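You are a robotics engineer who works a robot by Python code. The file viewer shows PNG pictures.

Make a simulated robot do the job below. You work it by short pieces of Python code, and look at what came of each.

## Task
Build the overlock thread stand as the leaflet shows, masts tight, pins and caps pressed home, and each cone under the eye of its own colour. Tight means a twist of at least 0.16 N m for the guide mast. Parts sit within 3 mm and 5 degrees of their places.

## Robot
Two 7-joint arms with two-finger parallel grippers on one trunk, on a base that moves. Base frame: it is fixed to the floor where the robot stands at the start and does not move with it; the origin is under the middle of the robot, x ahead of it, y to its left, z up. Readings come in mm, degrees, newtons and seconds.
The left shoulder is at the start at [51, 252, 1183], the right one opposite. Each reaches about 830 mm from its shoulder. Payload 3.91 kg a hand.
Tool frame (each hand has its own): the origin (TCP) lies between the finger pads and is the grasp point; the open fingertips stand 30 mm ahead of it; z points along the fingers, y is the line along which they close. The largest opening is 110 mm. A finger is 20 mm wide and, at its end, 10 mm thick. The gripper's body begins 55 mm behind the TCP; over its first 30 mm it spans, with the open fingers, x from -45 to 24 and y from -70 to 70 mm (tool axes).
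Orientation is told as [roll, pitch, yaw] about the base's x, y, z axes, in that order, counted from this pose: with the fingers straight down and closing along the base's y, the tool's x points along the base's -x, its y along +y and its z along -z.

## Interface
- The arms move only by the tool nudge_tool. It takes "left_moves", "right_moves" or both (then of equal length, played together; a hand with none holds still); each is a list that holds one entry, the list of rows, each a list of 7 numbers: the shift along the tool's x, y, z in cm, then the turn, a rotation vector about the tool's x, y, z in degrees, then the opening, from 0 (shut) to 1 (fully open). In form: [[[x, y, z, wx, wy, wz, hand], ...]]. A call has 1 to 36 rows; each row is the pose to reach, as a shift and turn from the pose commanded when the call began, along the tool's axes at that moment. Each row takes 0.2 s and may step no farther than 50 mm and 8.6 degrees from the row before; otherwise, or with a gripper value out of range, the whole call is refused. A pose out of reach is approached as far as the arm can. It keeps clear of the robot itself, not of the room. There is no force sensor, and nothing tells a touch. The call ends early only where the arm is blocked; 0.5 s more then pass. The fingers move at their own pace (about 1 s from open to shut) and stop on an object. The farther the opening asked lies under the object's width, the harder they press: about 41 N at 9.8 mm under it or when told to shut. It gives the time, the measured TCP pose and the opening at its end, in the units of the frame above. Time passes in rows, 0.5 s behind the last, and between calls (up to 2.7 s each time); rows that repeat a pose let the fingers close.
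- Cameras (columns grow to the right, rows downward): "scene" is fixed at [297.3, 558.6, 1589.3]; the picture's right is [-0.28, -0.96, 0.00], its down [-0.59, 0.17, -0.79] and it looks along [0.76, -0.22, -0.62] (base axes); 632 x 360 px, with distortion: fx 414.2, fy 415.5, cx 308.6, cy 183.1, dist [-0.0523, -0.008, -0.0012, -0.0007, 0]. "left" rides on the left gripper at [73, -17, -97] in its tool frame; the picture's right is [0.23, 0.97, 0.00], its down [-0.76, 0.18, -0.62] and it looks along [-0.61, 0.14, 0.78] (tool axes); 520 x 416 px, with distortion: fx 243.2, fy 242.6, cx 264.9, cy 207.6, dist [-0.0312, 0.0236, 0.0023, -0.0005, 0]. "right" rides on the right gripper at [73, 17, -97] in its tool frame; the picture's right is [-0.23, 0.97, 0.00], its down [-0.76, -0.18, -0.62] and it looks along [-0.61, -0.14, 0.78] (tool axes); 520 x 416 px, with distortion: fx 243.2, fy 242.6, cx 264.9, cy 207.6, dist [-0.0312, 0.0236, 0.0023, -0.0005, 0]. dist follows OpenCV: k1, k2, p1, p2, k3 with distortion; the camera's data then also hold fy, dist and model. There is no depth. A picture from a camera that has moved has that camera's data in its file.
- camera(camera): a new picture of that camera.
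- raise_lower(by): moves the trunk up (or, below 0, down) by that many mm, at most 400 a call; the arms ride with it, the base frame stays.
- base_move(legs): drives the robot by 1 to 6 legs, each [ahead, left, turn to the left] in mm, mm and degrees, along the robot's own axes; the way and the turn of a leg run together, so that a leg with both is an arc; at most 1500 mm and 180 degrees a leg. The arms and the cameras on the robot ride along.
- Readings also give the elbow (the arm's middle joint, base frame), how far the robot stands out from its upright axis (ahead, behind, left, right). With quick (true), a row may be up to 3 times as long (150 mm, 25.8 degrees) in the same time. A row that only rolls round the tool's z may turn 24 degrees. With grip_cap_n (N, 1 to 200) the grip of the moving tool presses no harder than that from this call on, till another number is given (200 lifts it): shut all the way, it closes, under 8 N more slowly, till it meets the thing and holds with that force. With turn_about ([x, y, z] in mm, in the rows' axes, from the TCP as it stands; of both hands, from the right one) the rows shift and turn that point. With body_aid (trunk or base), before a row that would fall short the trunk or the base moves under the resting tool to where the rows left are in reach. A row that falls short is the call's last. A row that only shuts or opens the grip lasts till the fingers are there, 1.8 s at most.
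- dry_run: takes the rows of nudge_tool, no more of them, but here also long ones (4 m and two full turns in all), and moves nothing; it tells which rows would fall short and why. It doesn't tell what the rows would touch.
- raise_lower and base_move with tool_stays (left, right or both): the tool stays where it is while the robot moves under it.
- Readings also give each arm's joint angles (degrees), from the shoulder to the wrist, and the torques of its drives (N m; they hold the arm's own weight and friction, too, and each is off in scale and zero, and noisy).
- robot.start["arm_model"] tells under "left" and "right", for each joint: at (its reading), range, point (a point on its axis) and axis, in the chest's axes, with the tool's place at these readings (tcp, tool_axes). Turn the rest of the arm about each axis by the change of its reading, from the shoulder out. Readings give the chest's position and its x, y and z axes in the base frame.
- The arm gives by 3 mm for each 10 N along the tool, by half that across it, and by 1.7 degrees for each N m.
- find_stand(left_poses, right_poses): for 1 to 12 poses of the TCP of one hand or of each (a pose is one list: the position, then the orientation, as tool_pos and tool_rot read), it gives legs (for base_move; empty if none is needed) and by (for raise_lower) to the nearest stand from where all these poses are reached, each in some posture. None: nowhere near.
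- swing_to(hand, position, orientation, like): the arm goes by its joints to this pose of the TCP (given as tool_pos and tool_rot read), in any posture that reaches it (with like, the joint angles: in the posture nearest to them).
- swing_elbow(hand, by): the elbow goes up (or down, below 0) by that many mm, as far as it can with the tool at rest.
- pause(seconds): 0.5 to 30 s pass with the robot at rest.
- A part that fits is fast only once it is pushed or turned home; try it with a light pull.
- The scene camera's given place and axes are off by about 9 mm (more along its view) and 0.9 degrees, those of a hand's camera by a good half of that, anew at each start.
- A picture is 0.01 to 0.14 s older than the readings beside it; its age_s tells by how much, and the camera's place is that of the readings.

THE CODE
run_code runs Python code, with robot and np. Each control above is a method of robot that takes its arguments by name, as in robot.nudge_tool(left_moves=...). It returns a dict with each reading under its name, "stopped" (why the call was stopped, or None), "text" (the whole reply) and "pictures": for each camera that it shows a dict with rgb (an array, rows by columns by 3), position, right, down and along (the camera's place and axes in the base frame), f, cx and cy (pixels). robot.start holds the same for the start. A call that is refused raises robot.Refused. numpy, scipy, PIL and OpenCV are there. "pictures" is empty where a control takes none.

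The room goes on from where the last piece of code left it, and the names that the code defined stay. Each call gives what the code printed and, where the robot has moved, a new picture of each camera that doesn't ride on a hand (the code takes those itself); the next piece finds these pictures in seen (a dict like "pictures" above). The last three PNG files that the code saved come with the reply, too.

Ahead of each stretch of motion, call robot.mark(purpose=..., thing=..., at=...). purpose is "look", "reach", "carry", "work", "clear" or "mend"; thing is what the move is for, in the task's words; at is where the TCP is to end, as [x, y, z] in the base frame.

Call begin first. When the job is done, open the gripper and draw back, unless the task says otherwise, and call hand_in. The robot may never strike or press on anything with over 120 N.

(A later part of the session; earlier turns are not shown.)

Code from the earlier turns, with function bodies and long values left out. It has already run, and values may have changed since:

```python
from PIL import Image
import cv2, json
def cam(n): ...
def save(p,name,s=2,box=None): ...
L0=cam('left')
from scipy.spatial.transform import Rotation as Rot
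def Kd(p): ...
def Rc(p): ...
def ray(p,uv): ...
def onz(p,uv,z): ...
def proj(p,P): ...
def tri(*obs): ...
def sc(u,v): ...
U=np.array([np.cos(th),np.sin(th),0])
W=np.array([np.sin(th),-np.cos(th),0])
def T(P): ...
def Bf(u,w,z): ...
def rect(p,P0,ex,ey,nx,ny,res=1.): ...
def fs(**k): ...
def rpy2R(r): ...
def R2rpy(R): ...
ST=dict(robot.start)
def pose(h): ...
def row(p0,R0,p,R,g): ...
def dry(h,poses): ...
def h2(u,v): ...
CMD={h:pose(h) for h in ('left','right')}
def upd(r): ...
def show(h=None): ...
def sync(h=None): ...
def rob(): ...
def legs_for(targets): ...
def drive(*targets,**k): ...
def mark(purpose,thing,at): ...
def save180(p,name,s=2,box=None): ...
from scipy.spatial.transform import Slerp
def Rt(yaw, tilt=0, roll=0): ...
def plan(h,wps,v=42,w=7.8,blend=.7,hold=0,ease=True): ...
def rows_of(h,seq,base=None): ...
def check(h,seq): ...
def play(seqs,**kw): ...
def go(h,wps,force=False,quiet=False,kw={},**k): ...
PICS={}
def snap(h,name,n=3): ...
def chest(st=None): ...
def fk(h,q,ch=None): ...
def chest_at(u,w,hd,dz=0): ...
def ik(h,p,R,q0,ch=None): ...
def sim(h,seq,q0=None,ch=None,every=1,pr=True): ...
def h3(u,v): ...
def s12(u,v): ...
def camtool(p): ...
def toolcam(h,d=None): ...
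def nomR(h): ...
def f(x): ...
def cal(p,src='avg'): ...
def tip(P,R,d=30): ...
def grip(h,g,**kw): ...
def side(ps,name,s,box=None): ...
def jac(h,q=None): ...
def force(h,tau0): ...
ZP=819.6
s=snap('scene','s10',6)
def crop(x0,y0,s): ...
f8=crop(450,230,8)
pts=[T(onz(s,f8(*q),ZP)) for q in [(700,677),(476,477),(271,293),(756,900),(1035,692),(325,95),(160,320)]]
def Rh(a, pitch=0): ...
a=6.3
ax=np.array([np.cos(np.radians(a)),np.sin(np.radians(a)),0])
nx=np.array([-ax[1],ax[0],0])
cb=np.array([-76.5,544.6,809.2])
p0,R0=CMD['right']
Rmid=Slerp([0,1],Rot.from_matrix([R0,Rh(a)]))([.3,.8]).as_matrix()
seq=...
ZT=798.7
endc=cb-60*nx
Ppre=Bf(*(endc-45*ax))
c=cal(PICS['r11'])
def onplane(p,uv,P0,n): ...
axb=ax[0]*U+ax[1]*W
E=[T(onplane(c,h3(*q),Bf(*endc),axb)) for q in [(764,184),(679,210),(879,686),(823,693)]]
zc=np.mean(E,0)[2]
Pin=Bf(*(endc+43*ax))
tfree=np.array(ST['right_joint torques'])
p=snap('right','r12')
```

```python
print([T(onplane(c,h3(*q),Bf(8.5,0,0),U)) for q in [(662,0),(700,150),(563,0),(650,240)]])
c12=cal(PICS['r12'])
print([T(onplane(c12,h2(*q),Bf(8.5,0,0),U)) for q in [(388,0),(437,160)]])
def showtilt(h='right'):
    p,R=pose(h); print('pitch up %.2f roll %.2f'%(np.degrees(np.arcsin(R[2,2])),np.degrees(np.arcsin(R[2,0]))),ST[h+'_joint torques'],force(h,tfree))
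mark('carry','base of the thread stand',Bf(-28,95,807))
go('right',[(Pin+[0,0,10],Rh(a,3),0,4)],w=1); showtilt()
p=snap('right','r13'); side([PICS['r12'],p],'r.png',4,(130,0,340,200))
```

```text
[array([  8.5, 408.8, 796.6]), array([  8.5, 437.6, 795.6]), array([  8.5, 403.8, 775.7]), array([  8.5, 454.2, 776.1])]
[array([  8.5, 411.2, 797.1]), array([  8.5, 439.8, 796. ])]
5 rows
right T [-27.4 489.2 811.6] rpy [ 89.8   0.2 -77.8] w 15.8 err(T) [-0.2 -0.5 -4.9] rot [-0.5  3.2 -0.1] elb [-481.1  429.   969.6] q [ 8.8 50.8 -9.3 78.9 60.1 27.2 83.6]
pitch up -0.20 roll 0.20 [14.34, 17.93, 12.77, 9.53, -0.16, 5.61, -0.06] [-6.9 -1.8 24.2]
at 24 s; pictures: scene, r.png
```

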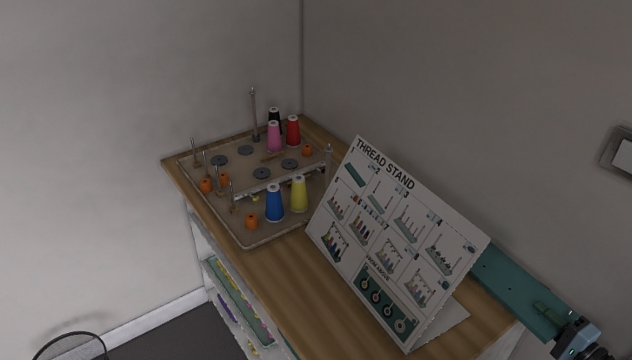

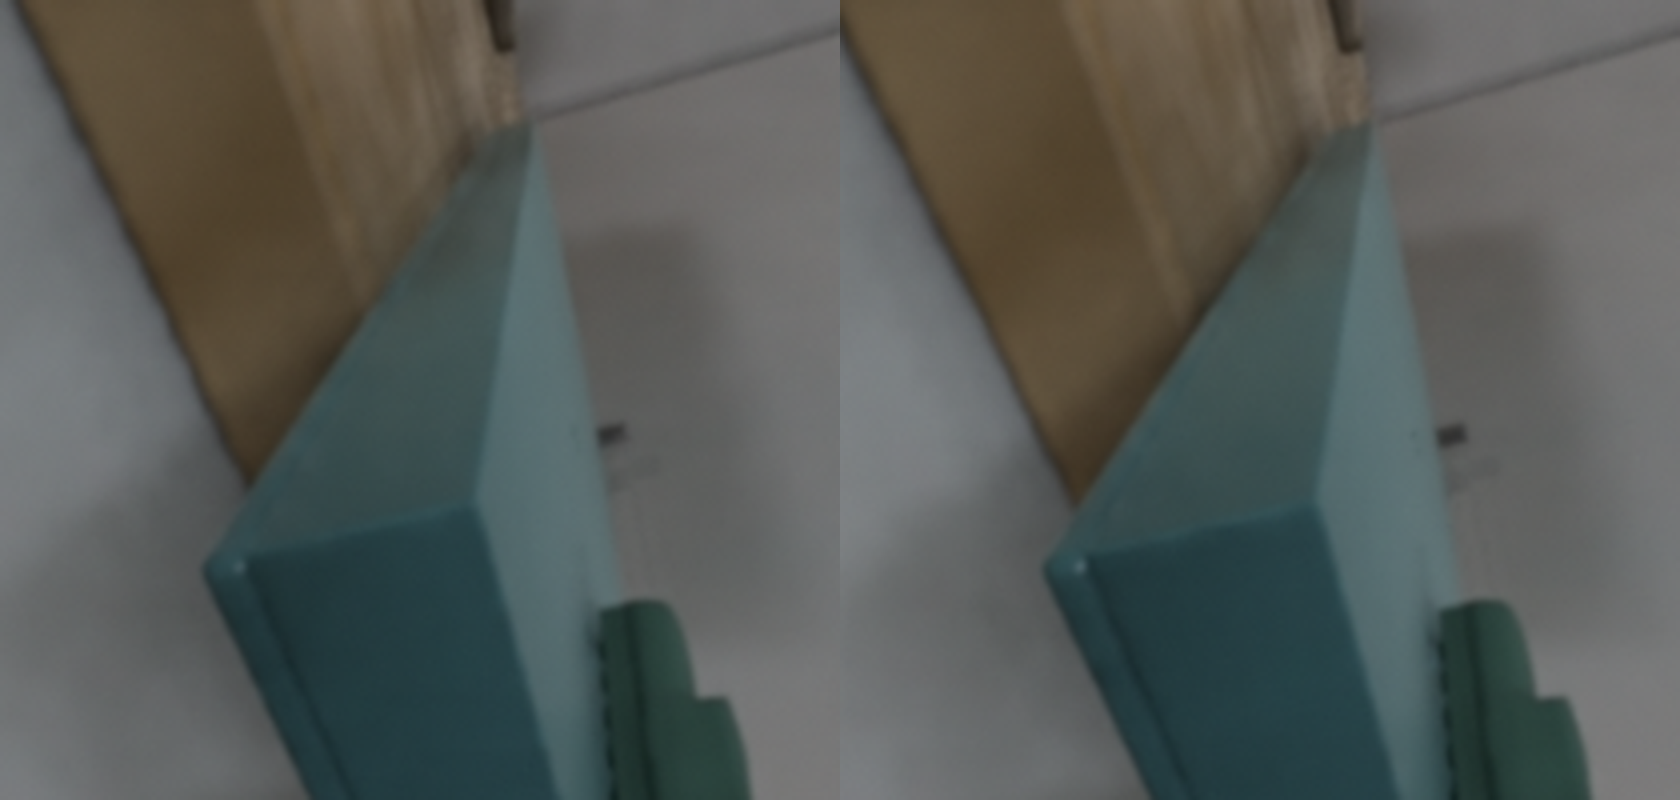

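```python
l3=snap('left','l3')
def rectm(p,P0,ex,ey,nx,ny,res):
    im=rect(p,P0,ex,ey,nx,ny,res); g=np.mgrid[0:ny,0:nx].astype(float)
    P=P0+g[1][...,None]*res*np.array(ex)+g[0][...,None]*res*np.array(ey)
    X=(P-np.array(p['position']))@Rc(p); ok=(X[...,2]>0)&(np.abs(X[...,0]/X[...,2])<1.2)&(np.abs(X[...,1]/X[...,2])<1); im[~ok]=0; return im
ims=[rectm(p,Bf(1200,700,0),-U,-W,550,600,4) for p in (L0,PICS['l2'],l3)]
for im in ims:
    for u in range(-1000,1201,500): cv2.line(im,(int((1200-u)/4),0),(int((1200-u)/4),600),(255,255,0) if u==0 else (0,160,0),1)
    for w in range(-1500,701,500): cv2.line(im,(0,int((700-w)/4)),(550,int((700-w)/4)),(255,255,0) if w==0 else (0,160,0),1)
Image.fromarray(np.concatenate(ims,1)).save('floor.png'); save(l3,'l.png',2)
Ph=Pin+[0,0,18]
seq=plan('right',[(Ph,Rh(a,4),0,8),(Bf(-130,484,824.5),Rh(3,4)),(Bf(-250,470,824.5),Rh(0,4))],v=25)
_=sim('right',seq,every=3); print(check('right',seq))
```

```text
0 [-29.5 489.6 819.8] e 0.0 elb [-479.3  430.1  968.4] wr [-218.1  469.   808.5] [ 8.7 50.9 -9.8 78.4 58.6 31.5 85. ]
3 [-89.2 486.3 824.5] e 0.0 elb [-525.1  442.8  994.4] wr [-278.2  472.   811.3] [-5.9 53.8 -3.9 85.9 59.8 37.4 85.6]
6 [-163.5  480.1  824.5] e 0.0 elb [-570.6  450.  1029. ] wr [-353.   472.9  811.3] [-23.   55.4   2.2  91.9  58.8  45.9  87.3]
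9 [-237.6  471.4  824.5] e 0.0 elb [-607.7  448.6 1060.8] wr [-427.3  470.4  811.3] [-37.5  54.6   6.6  95.2  55.6  54.9  89.2]
10 [-250.   470.   824.5] e 0.0 elb [-613.1  447.8 1065.7] wr [-439.6  470.   811.3] [-39.5  54.3   7.   95.4  54.9  56.5  89.5]
every row is in reach
at 24 s; pictures: scene, floor.png, l.png
```

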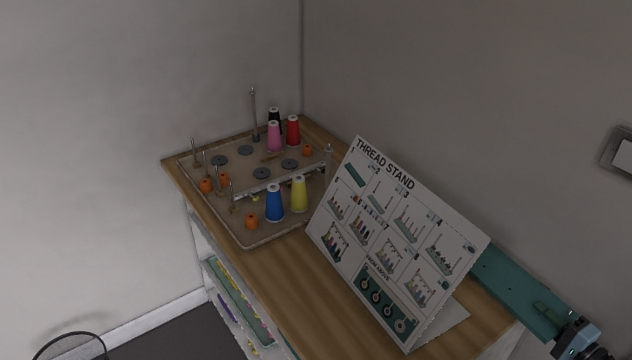

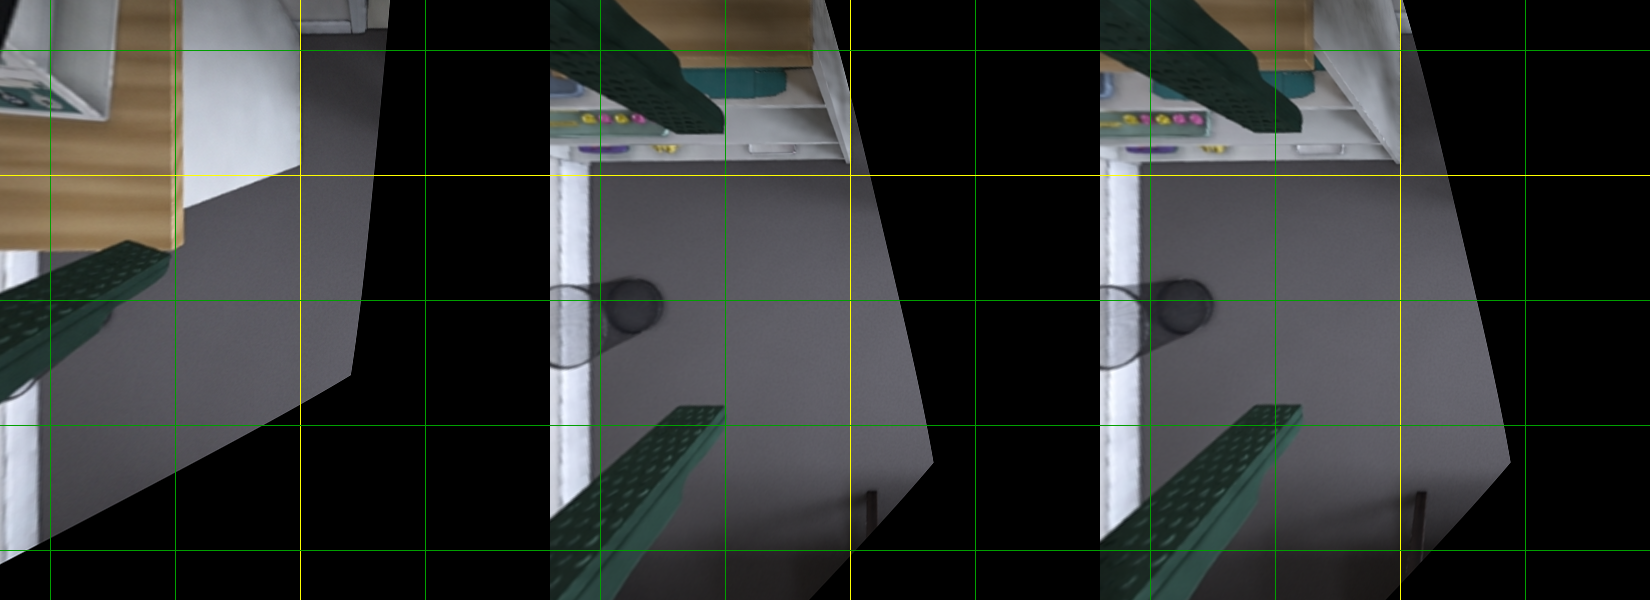

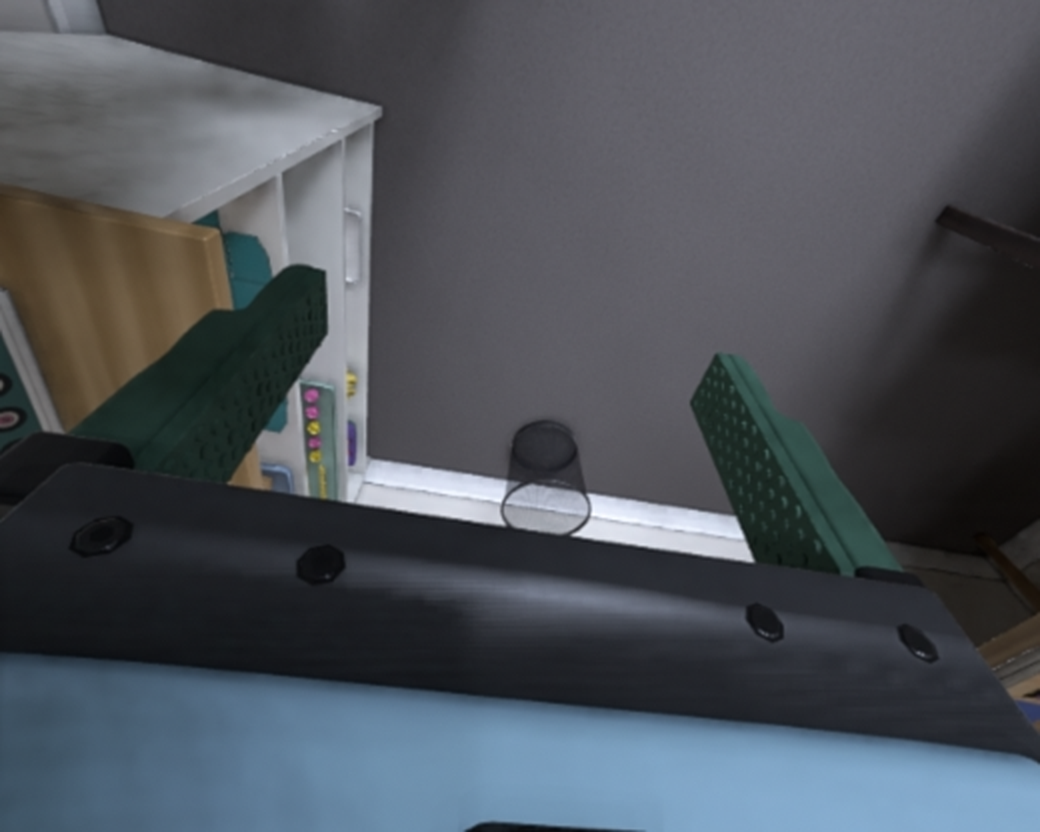

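```python
go('right',[(Ph,Rh(a,4),0,8),(Bf(-130,484,824.5),Rh(3,4)),(Bf(-250,470,824.5),Rh(0,4))],v=25); showtilt()
p=snap('right','r14'); save(p,'r.png',2); print(ST['stands out'])
```

```text
11 rows
right T [-251.5  469.4  820.4] rpy [ 92.4   0.3 -71.5] w 15.9 err(T) [-1.5 -0.6 -4.1] rot [-0.2  1.6 -0.1] elb [-613.   450.6 1069.9] q [-40.9  55.3   7.3  96.6  56.6  55.6  88.6]
pitch up 2.40 roll 0.30 [2.98, 8.58, 11.27, 7.35, -0.23, 6.97, -0.12] [-25.4  -0.5  31.1]
[442.0, 280.0, 524.0, 614.0]
at 27 s; pictures: scene, r.png
```

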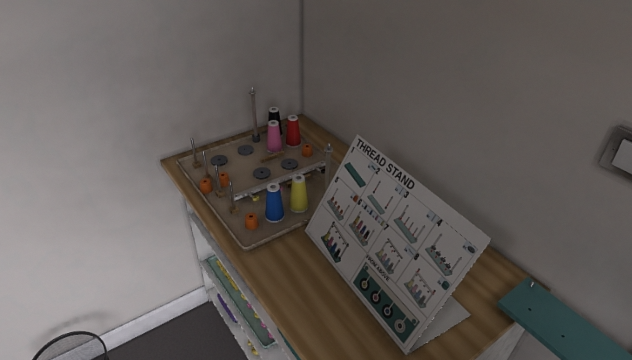

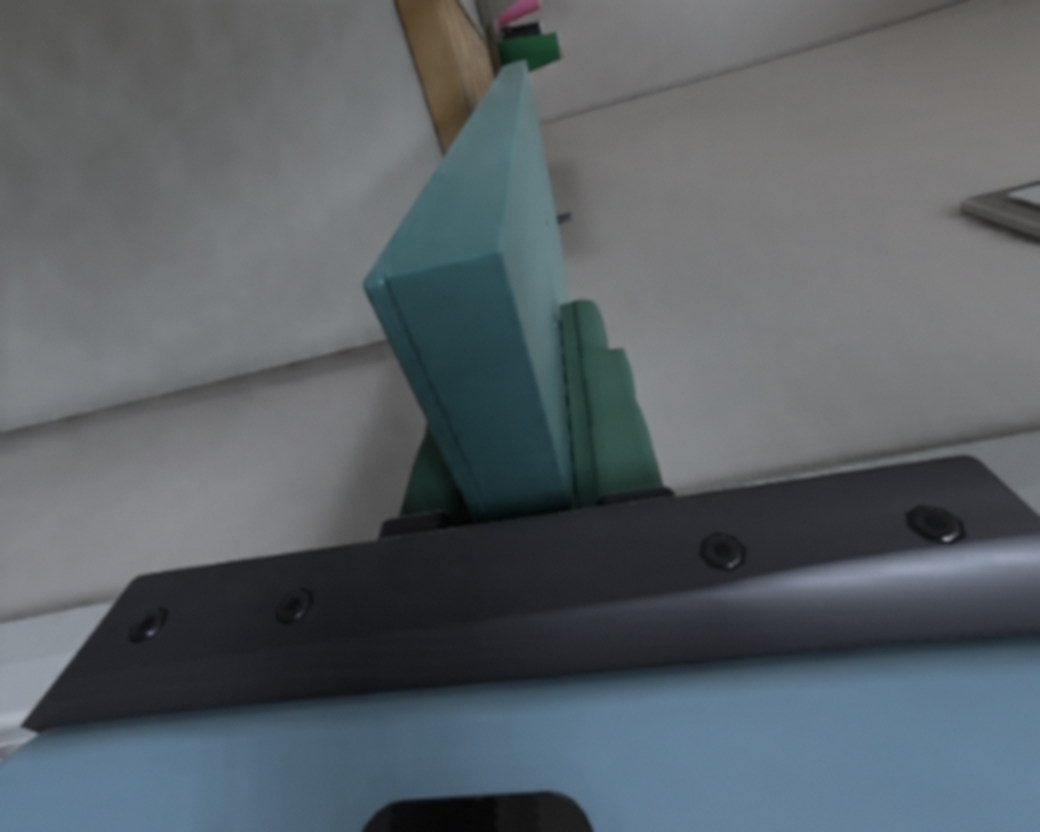

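```python
cm=CMD['right']; m0=pose('right')
r=drive((-513,-375,18.7)); showtilt()
p=snap('right','r15'); save(p,'r.png',2); p=snap('left','l4'); save(p,'l.png',2)
```

```text
legs [[  1.6 300.   -0.1]]
robot [-509.5 -376.1] heading 17.9 chest [-475.8 -375.8 1188.7] pitch 21.0 out [442.0, 280.0, 523.0, 614.0] travel [-440.0, 74.0] t 30.5
left T [-109.3 -542.3 1105.8] rpy [ 0.2  0.  17.8] w 110.0 err(T) [0. 0. 0.] rot [0. 0. 0.] elb [-183.2 -827.9 1191.7] q [ 112.1   41.6  -68.4  120.1  101.2 -108.5   80.3]
right T [-253.6  173.   819.2] rpy [ 93.5   0.3 -72.1] w 15.9 err(T) [0. 0. 0.] rot [0. 0. 0.] elb [-615.7  147.8 1066.9] q [-39.7  55.1   6.5  95.7  55.9  56.8  89.1]
pitch up 3.50 roll 0.30 [2.86, 8.41, 11.48, 7.67, -0.14, 6.82, -0.15] [-24.8  -0.6  30. ]
at 30 s; pictures: scene, r.png, l.png
```

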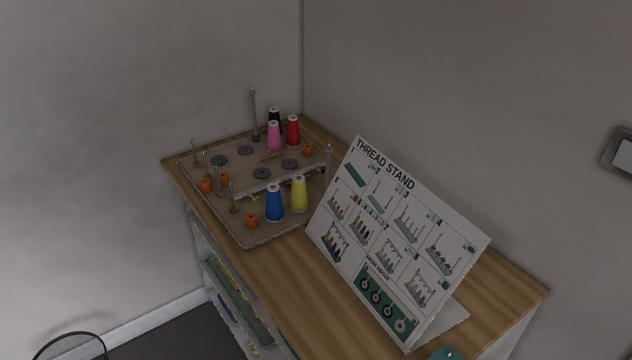

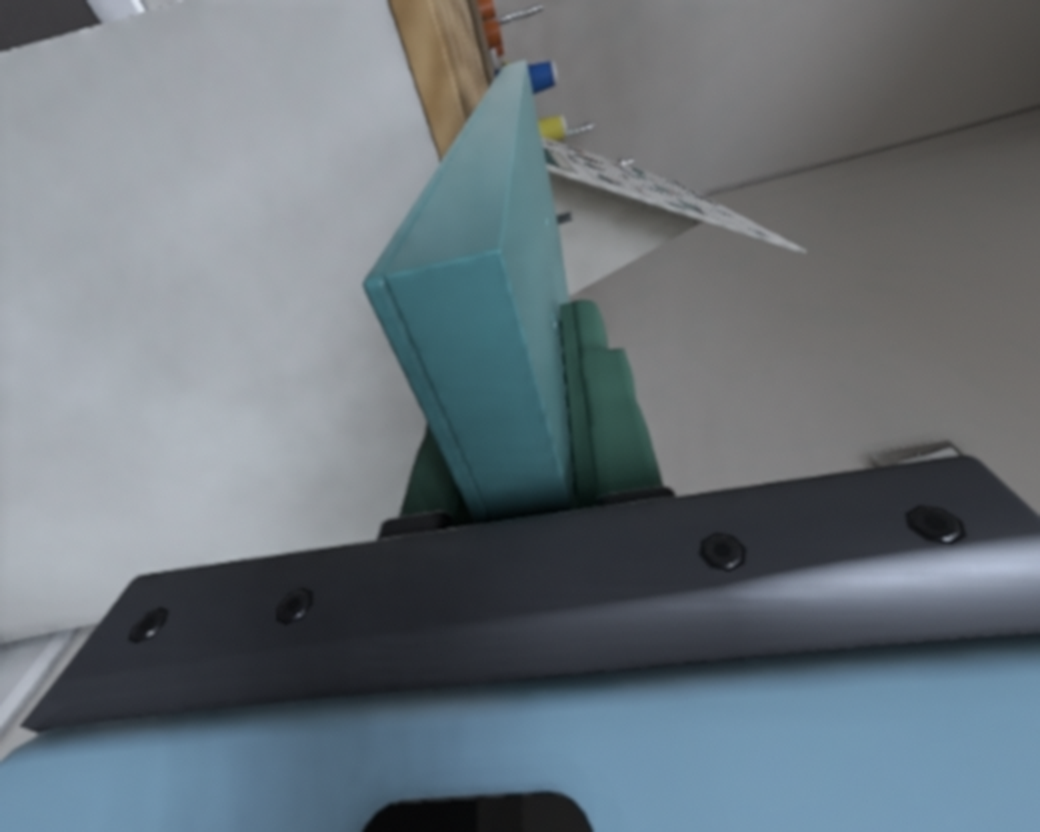

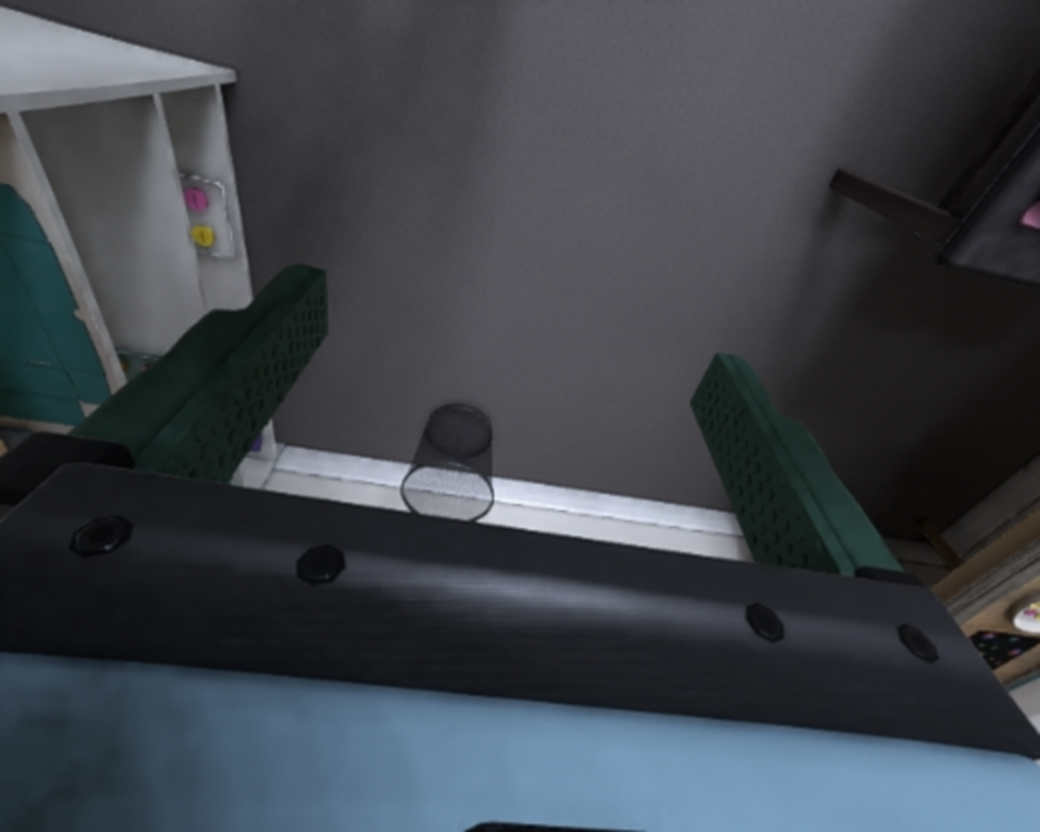

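```python
mark('carry','base of the thread stand',Bf(-34,85,807))
wps=[(Bf(-252,86,819),Rh(0,3)),(Bf(-34,85,815),Rh(0,1))]
seq=plan('right',wps,v=25,blend=.5); _=sim('right',seq,every=3)
print([T(s[0])[:2] for s in seq[:8]])
go('right',wps,v=25,blend=.5); showtilt()
p=snap('right','r16'); save(p,'r.png',2)
```

```text
0 [-253.4  161.3  819.2] e 0.0 elb [-617.6  146.2 1062.2] wr [-443.1  159.2  807.8] [-39.2  54.2   5.9  97.3  56.   55.7  87.3]
3 [-249.2   93.8  819. ] e 0.0 elb [-636.   125.8 1044.5] wr [-439.    93.6  809. ] [-37.5  48.9   2.9 106.6  56.2  50.1  76.7]
6 [-186.5   85.7  817.8] e 0.0 elb [-608.2  122.8 1010.4] wr [-376.4   85.7  809.9] [-26.   48.2   0.5 105.9  59.7  40.7  73. ]
9 [-116.1   85.4  816.5] e 0.0 elb [-565.9  117.1  974.5] wr [-306.1   85.4  810.7] [-11.9  47.   -3.1 101.4  62.3  31.5  70.8]
12 [-45.7  85.1 815.2] e 0.0 elb [-513.2  107.2  945.1] wr [-235.8   85.1  811.6] [ 3.  44.8 -8.  94.2 62.8 24.1 70. ]
13 [-34.  85. 815.] e 0.0 elb [-503.5  105.4  941.4] wr [-224.    85.   811.7] [ 5.5 44.5 -8.9 92.8 62.7 23.1 70.1]
[array([-253.4,  161.3]), array([-253. ,  137.8]), array([-252.5,  114.4]), array([-249.2,   93.8]), array([-233.1,   86.3]), array([-210. ,   85.8]), array([-186.5,   85.7]), array([-163. ,   85.6])]
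14 rows
right T [-33.8  82.7 811.8] rpy [ 90.9  -0.1 -71.1] w 15.9 err(T) [ 0.2 -2.3 -3.2] rot [-0.1  0.1  0.3] elb [-501.3  104.5  941. ] q [ 5.4 44.2 -9.7 91.8 61.  23.8 71.5]
pitch up 0.90 roll -0.10 [15.42, 13.89, 12.01, 12.36, -0.9, 6.52, -0.11] [-12.   -3.3  30.3]
at 34 s; pictures: scene, r.png
```

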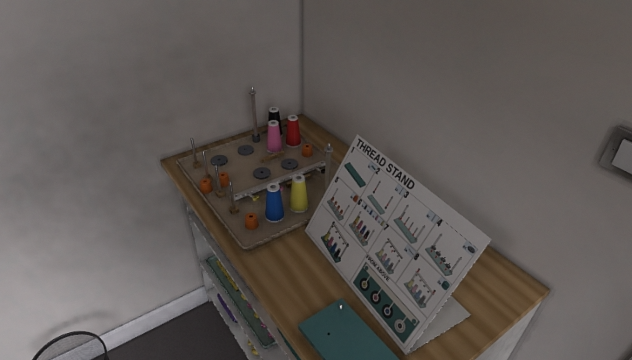

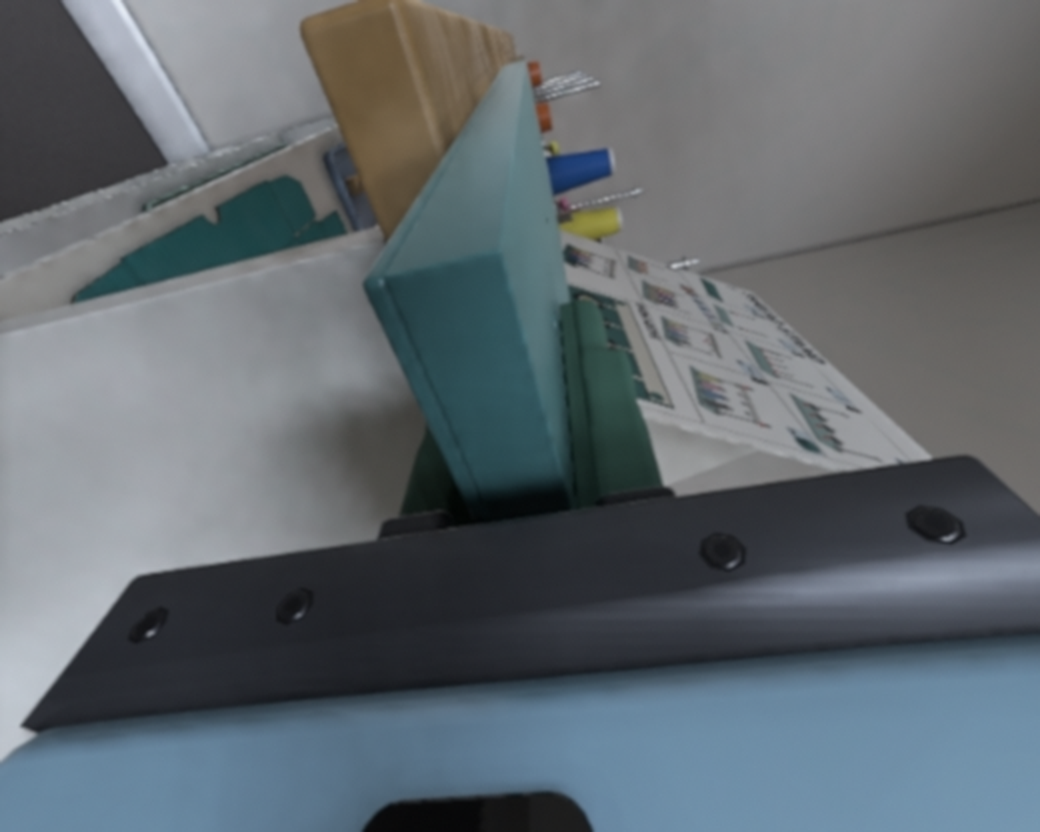

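```python
go('right',[(Bf(-34,85,806),Rh(0,-.5),0,4)],w=1); showtilt()
```

```text
4 rows
right T [-33.7  82.6 807.8] rpy [ 90.5   0.  -71. ] w 15.9 err(T) [ 0.3 -2.4  1.8] rot [ 0.3 -0.9  0.4] elb [-500.9  103.1  941.8] q [  6.   44.4 -10.4  90.9  60.5  24.1  72.3]
pitch up 0.50 roll 0.00 [10.67, 12.91, 9.4, 8.27, -0.37, 4.33, -0.13] [-9.3 -0.9 17.7]
at 35 s; pictures: scene
```

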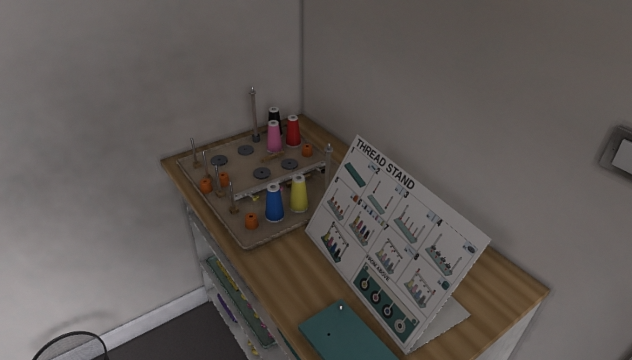

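```python
Rp=Rt(90,20); Pp=tip(Bf(-100,83,805),Rp)
Rr=Rh(0,-2); P1=Bf(-34,84,804)
play({'right':[(P1+[0,0,1],Rh(0,-1.3),0),(P1,Rr,0),(P1,Rr,.2),(P1,Rr,.42)]}); show('right'); print(ST['right_joint torques'])
mark('reach','base of the thread stand (to push it onto the table)',Pp)
Rm=Slerp([0,1],Rot.from_matrix([Rr,Rp]))([.15,.7]).as_matrix()
wps=[(Bf(-125,84,806),Rr,.42,35),(Bf(-150,84,812),Rm[0],.5),(Bf(-145,83,830),Rm[1],.7),(Pp,Rp,.72)]
seq=plan('right',wps,blend=.5); _=sim('right',seq,every=3)
go('right',wps,blend=.5)
p=snap('right','r17'); save(p,'r.png',2); s=snap('scene','s17',6); save(s,'s.png',4,(140,200,560,360))
```

```text
right T [-35.6  82.1 807. ] rpy [ 88.1   0.1 -71.3] w 46.0 err(T) [-1.6 -1.9  3. ] rot [ 0.1 -0.1  0.1] elb [-508.6  100.   939.1] q [ 4.9 43.4 -8.1 92.6 62.6 19.9 69.6]
[4.49, 9.51, 4.87, 5.76, -0.09, 0.87, -0.1]
0 [-51.   84.  804.4] e 0.0 elb [-518.3  101.9  945.3] wr [-240.9   84.   811. ] [ 2.  43.9 -7.  94.  62.7 21.  69.6]
3 [-134.2   84.   808.3] e 0.0 elb [-579.8  123.6  994.6] wr [-323.3   93.7  825.5] [-17.4  48.8   0.3 103.9  61.6  25.2  68.7]
6 [-148.9   83.8  815.8] e 0.0 elb [-577.2  158.4 1050.2] wr [-325.8  120.2  875.1] [-28.1  58.1   8.8 110.   59.3  13.1  62.7]
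9 [-147.    83.4  822.7] e 0.0 elb [-553.   183.2 1094. ] wr [-299.4  130.7  926.1] [-35.8  66.9  18.3 114.4  56.2  -2.8  58.7]
12 [-144.2   83.   829.3] e 0.0 elb [-515.2  200.5 1133. ] wr [-263.5  123.4  971.7] [-44.4  76.   29.4 117.9  56.6 -19.5  52.5]
15 [-122.4   83.   832.1] e 0.0 elb [-444.4  207.8 1164.9] wr [-205.2   99.9 1002.4] [-44.6  89.3  31.9 116.9  58.  -35.5  47.8]
17 [-110.3   83.   833.2] e 0.0 elb [-401.9  203.3 1183.4] wr [-175.3   83.  1011.8] [-44.7  97.3  31.7 115.3  59.5 -41.9  45.5]
18 rows
right T [-112.7   82.6  835.4] rpy [ -0.1 -20.1  18.9] w 79.1 err(T) [-2.5 -0.4  2.2] rot [-0.1 -0.1  0.3] elb [-406.   205.5 1177.6] q [-43.6  96.2  31.8 116.5  59.2 -43.2  45. ]
at 40 s; pictures: scene, r.png, s.png
```

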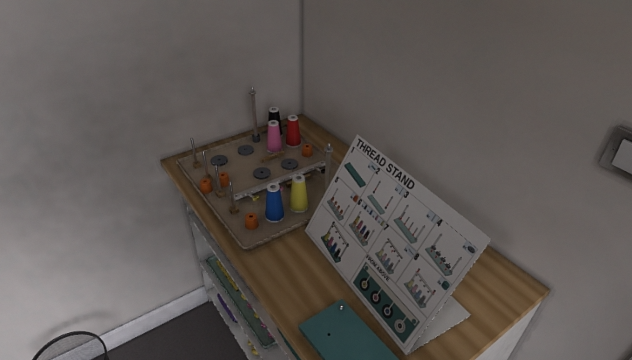

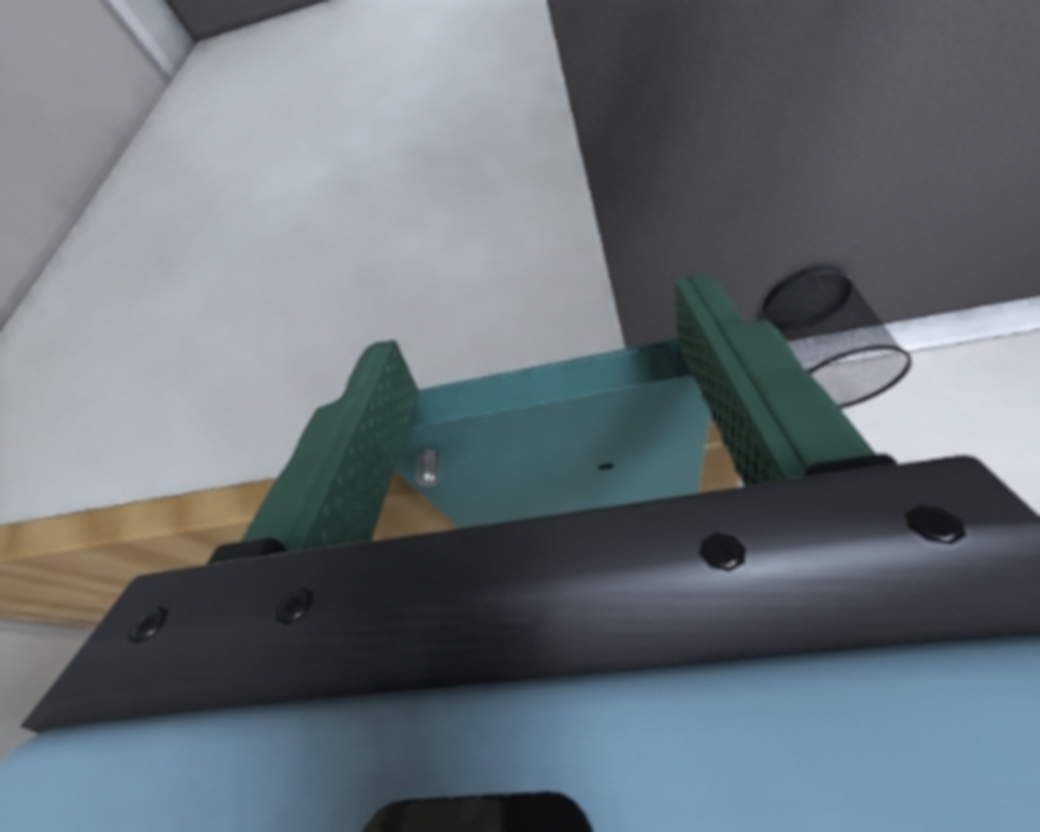

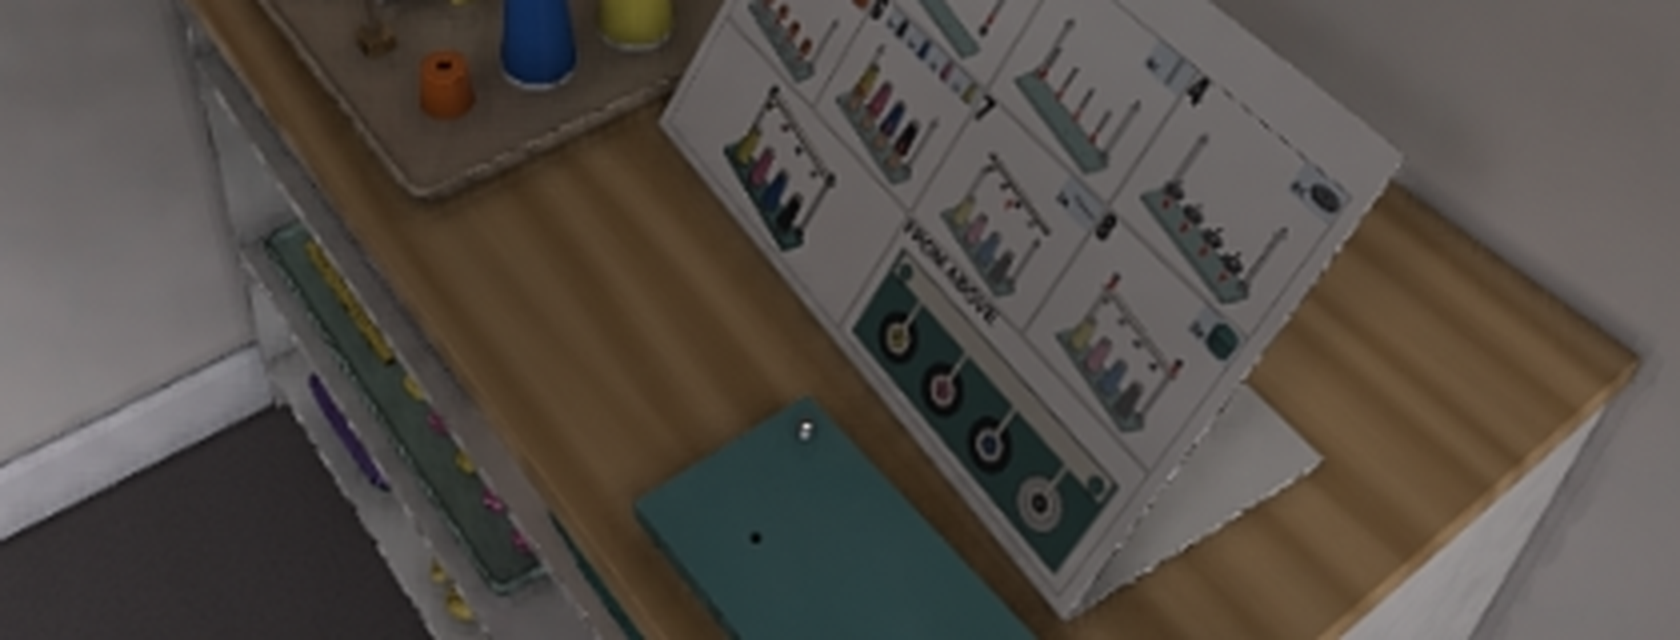

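```python
ZT=798.5; ZP=814.5
f4=crop(140,200,4)
for nm,q,z in [('plate far front',(637,500),ZP),('plate far back',(808,396),ZP),('hole',(756,538),ZP),('tray corner',(422,199),ZT+8),('tray edge',(660,100),ZT+8),('leaf L',(662,124),ZT+2),('leaf R',(1066,618),ZT+2),('table c',(1640,356),ZT),('table front',(660,639),ZT),('table front',(185,0),ZT)]:
    print(nm,T(onz(s,f4(*q),z)))
c=cal(PICS['r17'])
for q in [(692,376),(415,424),(605,466),(428,456)]: print(T(onz(c,h2(*q),ZP)))
```

```text
plate far front [274.1  27.2 814.5]
plate far back [274.  143.  814.5]
hole [219.7  65.3 814.5]
tray corner [538.   39.4 806.5]
tray edge [525.8 215.5 806.5]
leaf L [511.  206.9 800.5]
leaf R [ 97.9 172.3 800.5]
table c [ 14.1 571.9 798.5]
table front [209.5  -2.6 798.5]
table front [821.1  -8.  798.5]
[-79.8  38.  814.5]
[-81.  128.3 814.5]
[-24.5  69.6 814.5]
[-58.  133.1 814.5]
at 40 s; pictures: none, as the robot has not moved
```

```python
sync('right')
Pe=Bf(133,86,833.5)
mark('work','base of the thread stand',Pe)
go('right',[(Bf(-100,87,833.5),Rp,.72,12),(Pe,Rp,.72,24)],blend=.4); print(ST['right_joint torques'])
p=snap('right','r18'); save(p,'r.png',2); s=snap('scene','s18',6); save(s,'s.png',4,(140,200,560,360))
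```

```text
STOPPED stopped in row 7 (right hand): the arm was blocked; the commanded pose is now the measured one
time: 42.0
left_tool_pos: [238.9, 855.4, 1106.3]
left_tool_rot: [0.1, 0.0, 17.8]
left_width: 110.0
left_joint angles: [112.1, 41.6, -68.4, 120.1, 101.2, -108.6, 80.3]
left_joint torques: [16.59, 1.02, 7.6, -0.41, 0.15, -0.05, 0.13]
left_elbow: [82.0, 1096.4, 1192.8]
right_tool_pos: [508.4, 279.1, 819.7]
right_tool_rot: [-0.4, -14.6, 18.8]
right_width: 79.1
right_joint angles: [-50.8, 115.5, 34.0, 98.0, 80.9, -36.9, 36.7]
right_joint torques: [15.85, 5.33, 8.6, -3.28, -0.6, 1.53, 0.24]
right_elbow: [281.1, 112.9, 1201.1]
right joints allow a turn about the tool's z of: [130.0, -210.0]
trunk tra
Traceback (most recent call last):
  File "code33", line 5, in <module>
    go('right',[(Bf(-100,87,833.5),Rp,.72,12),(Pe,Rp,.72,24)],blend=.4); print(ST['right_joint torques'])
    ~~^^^^^^^^^^^^^^^^^^^^^^^^^^^^^^^^^^^^^^^^^^^^^^^^^^^^^^^^^^^^^^^^^
  File "code7", line 55, in go
    r=play({h:seq},**kw)
  File "code7", line 48, in play
    print('STOPPED',r['stopped']); print(r['text'][:600]); sync(); raise RuntimeError('stopped')
                                                                   ^^^^^^^^^^^^^^^^^^^^^^^^^^^^^
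RuntimeError: stopped
at 42 s; pictures: scene
```

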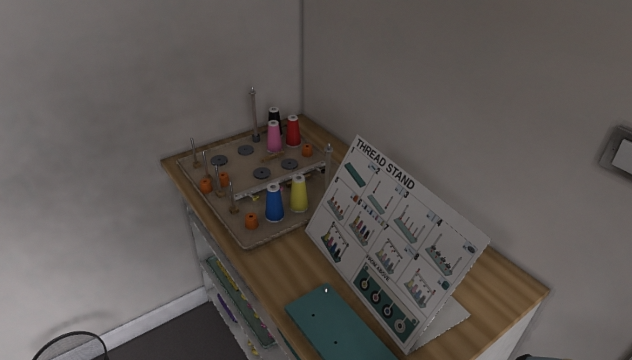

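```python
print(ST['text'][600:]); show('right')
p=snap('right','r18'); save(p,'r.png',2); s=snap('scene','s18',6); save(s,'s.png',4,(140,200,560,360))
pp,RR=pose('right'); print('tip',T(pp+RR[:,2]*30),'front',T(pp+RR[:,2]*30-RR[:,0]*10))
```

```text
vel left (down, up): [-440.0, 75.0]
robot x, y, heading: [-83.5, 574.4, 18.0]
stands out: [505.0, 280.0, 526.0, 619.0]
chest position: [-55.0, 580.1, 1188.6]
chest axes: [[0.8822, 0.2844, -0.3752], [-0.307, 0.9517, -0.0005], [0.3569, 0.1156, 0.9269]]
stopped in row 7 (right hand): the arm was blocked; the commanded pose is now the measured one
right T [-39.2  87.3 819.7] rpy [ -0.4 -14.6  18.8] w 79.1 err(T) [0. 0. 0.] rot [0. 0. 0.] elb [-307.6  172.3 1201.1] q [-50.8 115.5  34.   98.   80.9 -36.9  36.7]
STOPPED stopped in row 7 (right hand): the arm was blocked; the commanded pose is now the measured one
tip [-31.6  87.5 790.7] front [-22.   87.5 793.2]
at 42 s; pictures: r.png, s.png
```

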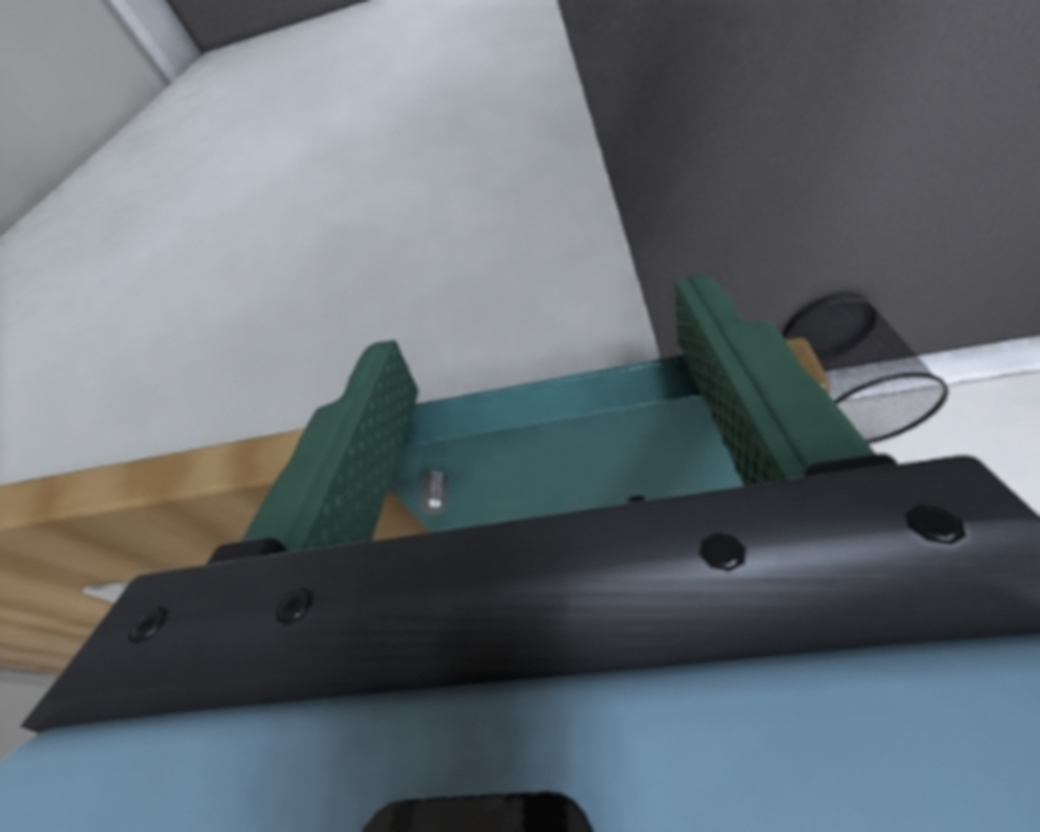

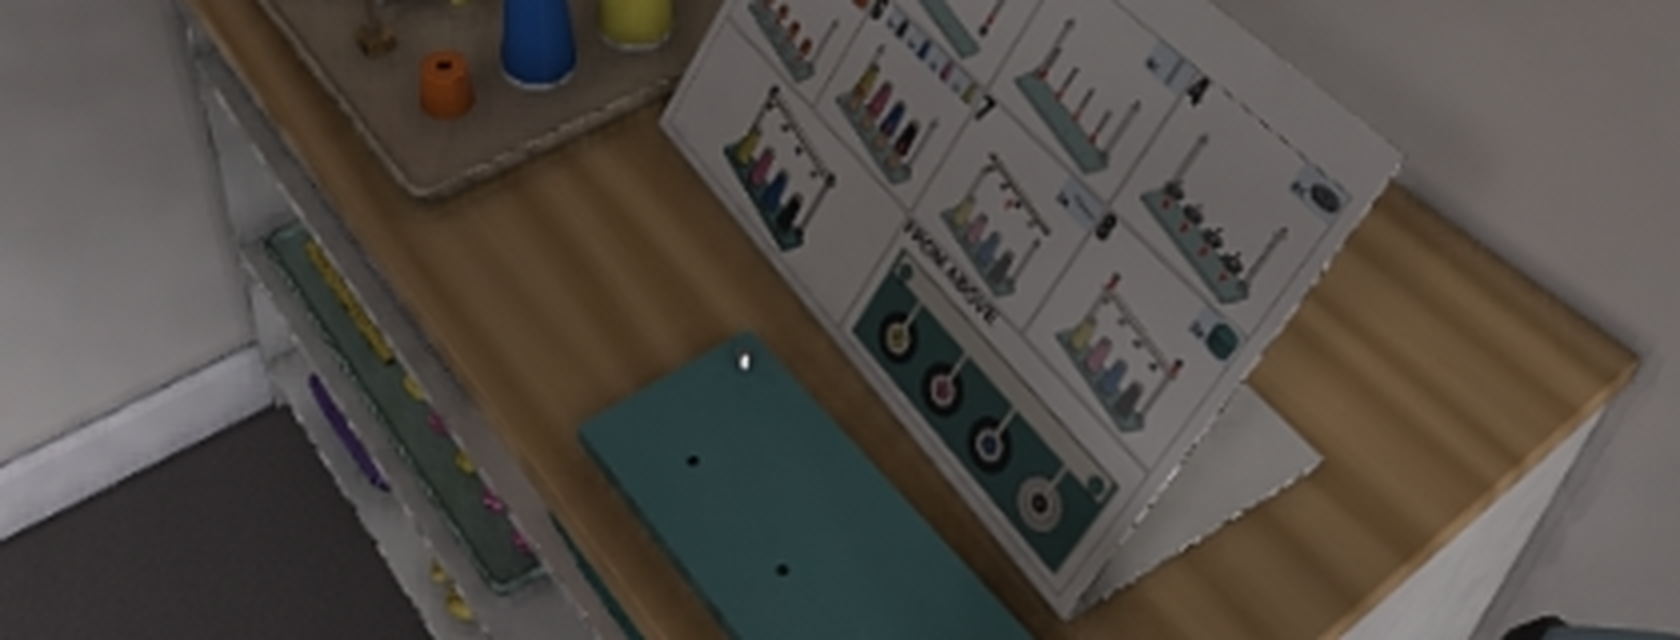

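```python
mark('mend','right hand back to pushing height',Bf(-85,87,835))
go('right',[(Bf(-85,87,835),Rp,.72,16)],w=3); print(ST['right_joint torques'])
pp,RR=pose('right'); print('tip',T(pp+RR[:,2]*30),'front',T(pp+RR[:,2]*30-RR[:,0]*10))
p=snap('right','r19'); c=cal(p); save(p,'r.png',2)
```

```text
5 rows
right T [-82.2  89.  834.7] rpy [ -0.2 -20.7  18.6] w 79.1 err(T) [ 2.8  2.  -0.3] rot [ 0.  -0.7 -0.1] elb [-374.1  196.7 1194. ] q [-44.2 102.7  31.2 110.9  63.  -38.8  45.6]
[10.21, 5.11, 6.11, 0.48, -0.14, 0.18, -0.03]
tip [-71.6  89.1 806.6] front [-62.2  89.1 810.2]
at 43 s; pictures: scene, r.png
```

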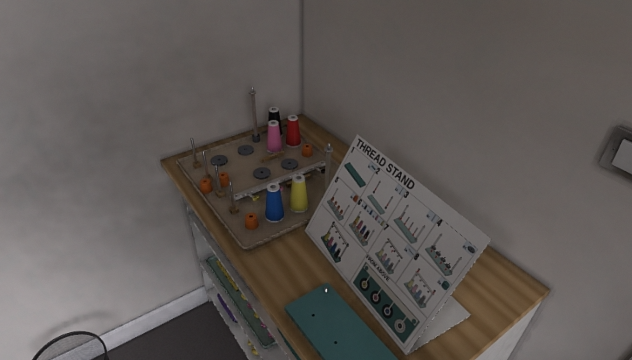

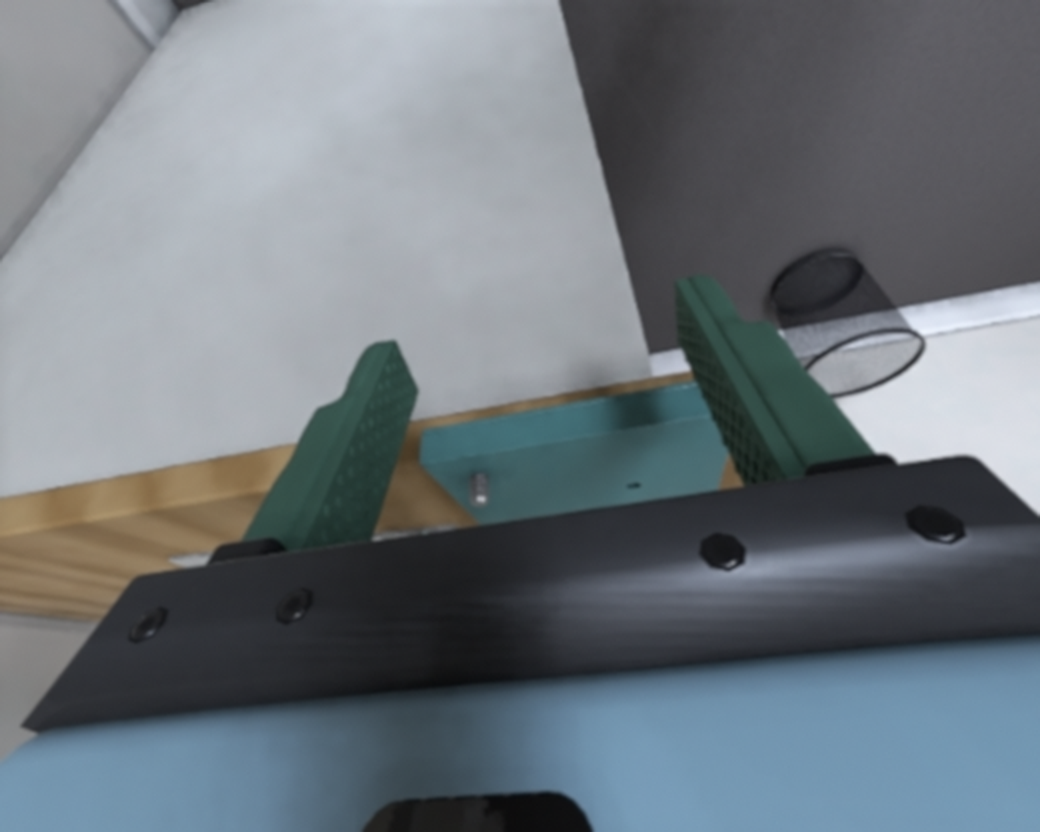

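```python
mark('work','base of the thread stand',Bf(133,88,835))
x,y,hd=ST['robot x, y, heading']; tr=T([x,y,0])
r=drive((tr[0]+215,tr[1]-1,18.2)); print(ST['right_joint torques'])
p=snap('right','r20'); save(p,'r.png',2); p=snap('left','l5'); save(p,'l.png',2)
```

```text
legs [[215.    3.1   0.3]]
robot [-438.3 -375.3] heading 17.9 chest [-405.2 -376.7 1189.3] pitch 21.0 out [442.0, 280.0, 525.0, 647.0] travel [-440.0, 74.0] t 48.9
left T [ -38.8 -543.5 1105.1] rpy [ 0.1  0.  17.7] w 110.0 err(T) [0. 0. 0.] rot [0. 0. 0.] elb [-113.6 -826.1 1191.4] q [ 112.1   41.6  -68.4  120.1  101.2 -108.6   80.3]
right T [-40.6  87.3 824.2] rpy [  0.1 -15.1  18.8] w 79.1 err(T) [0. 0. 0.] rot [0. 0. 0.] elb [-308.7  197.1 1191.7] q [-42.9 101.2  28.9 112.5  67.1 -42.7  41.8]
STOPPED stopped in leg 1: the robot was blocked; the commanded pose is now the measured one
[9.2, 5.19, 6.21, 0.74, -0.25, 0.38, -0.02]
at 49 s; pictures: scene, r.png, l.png
```

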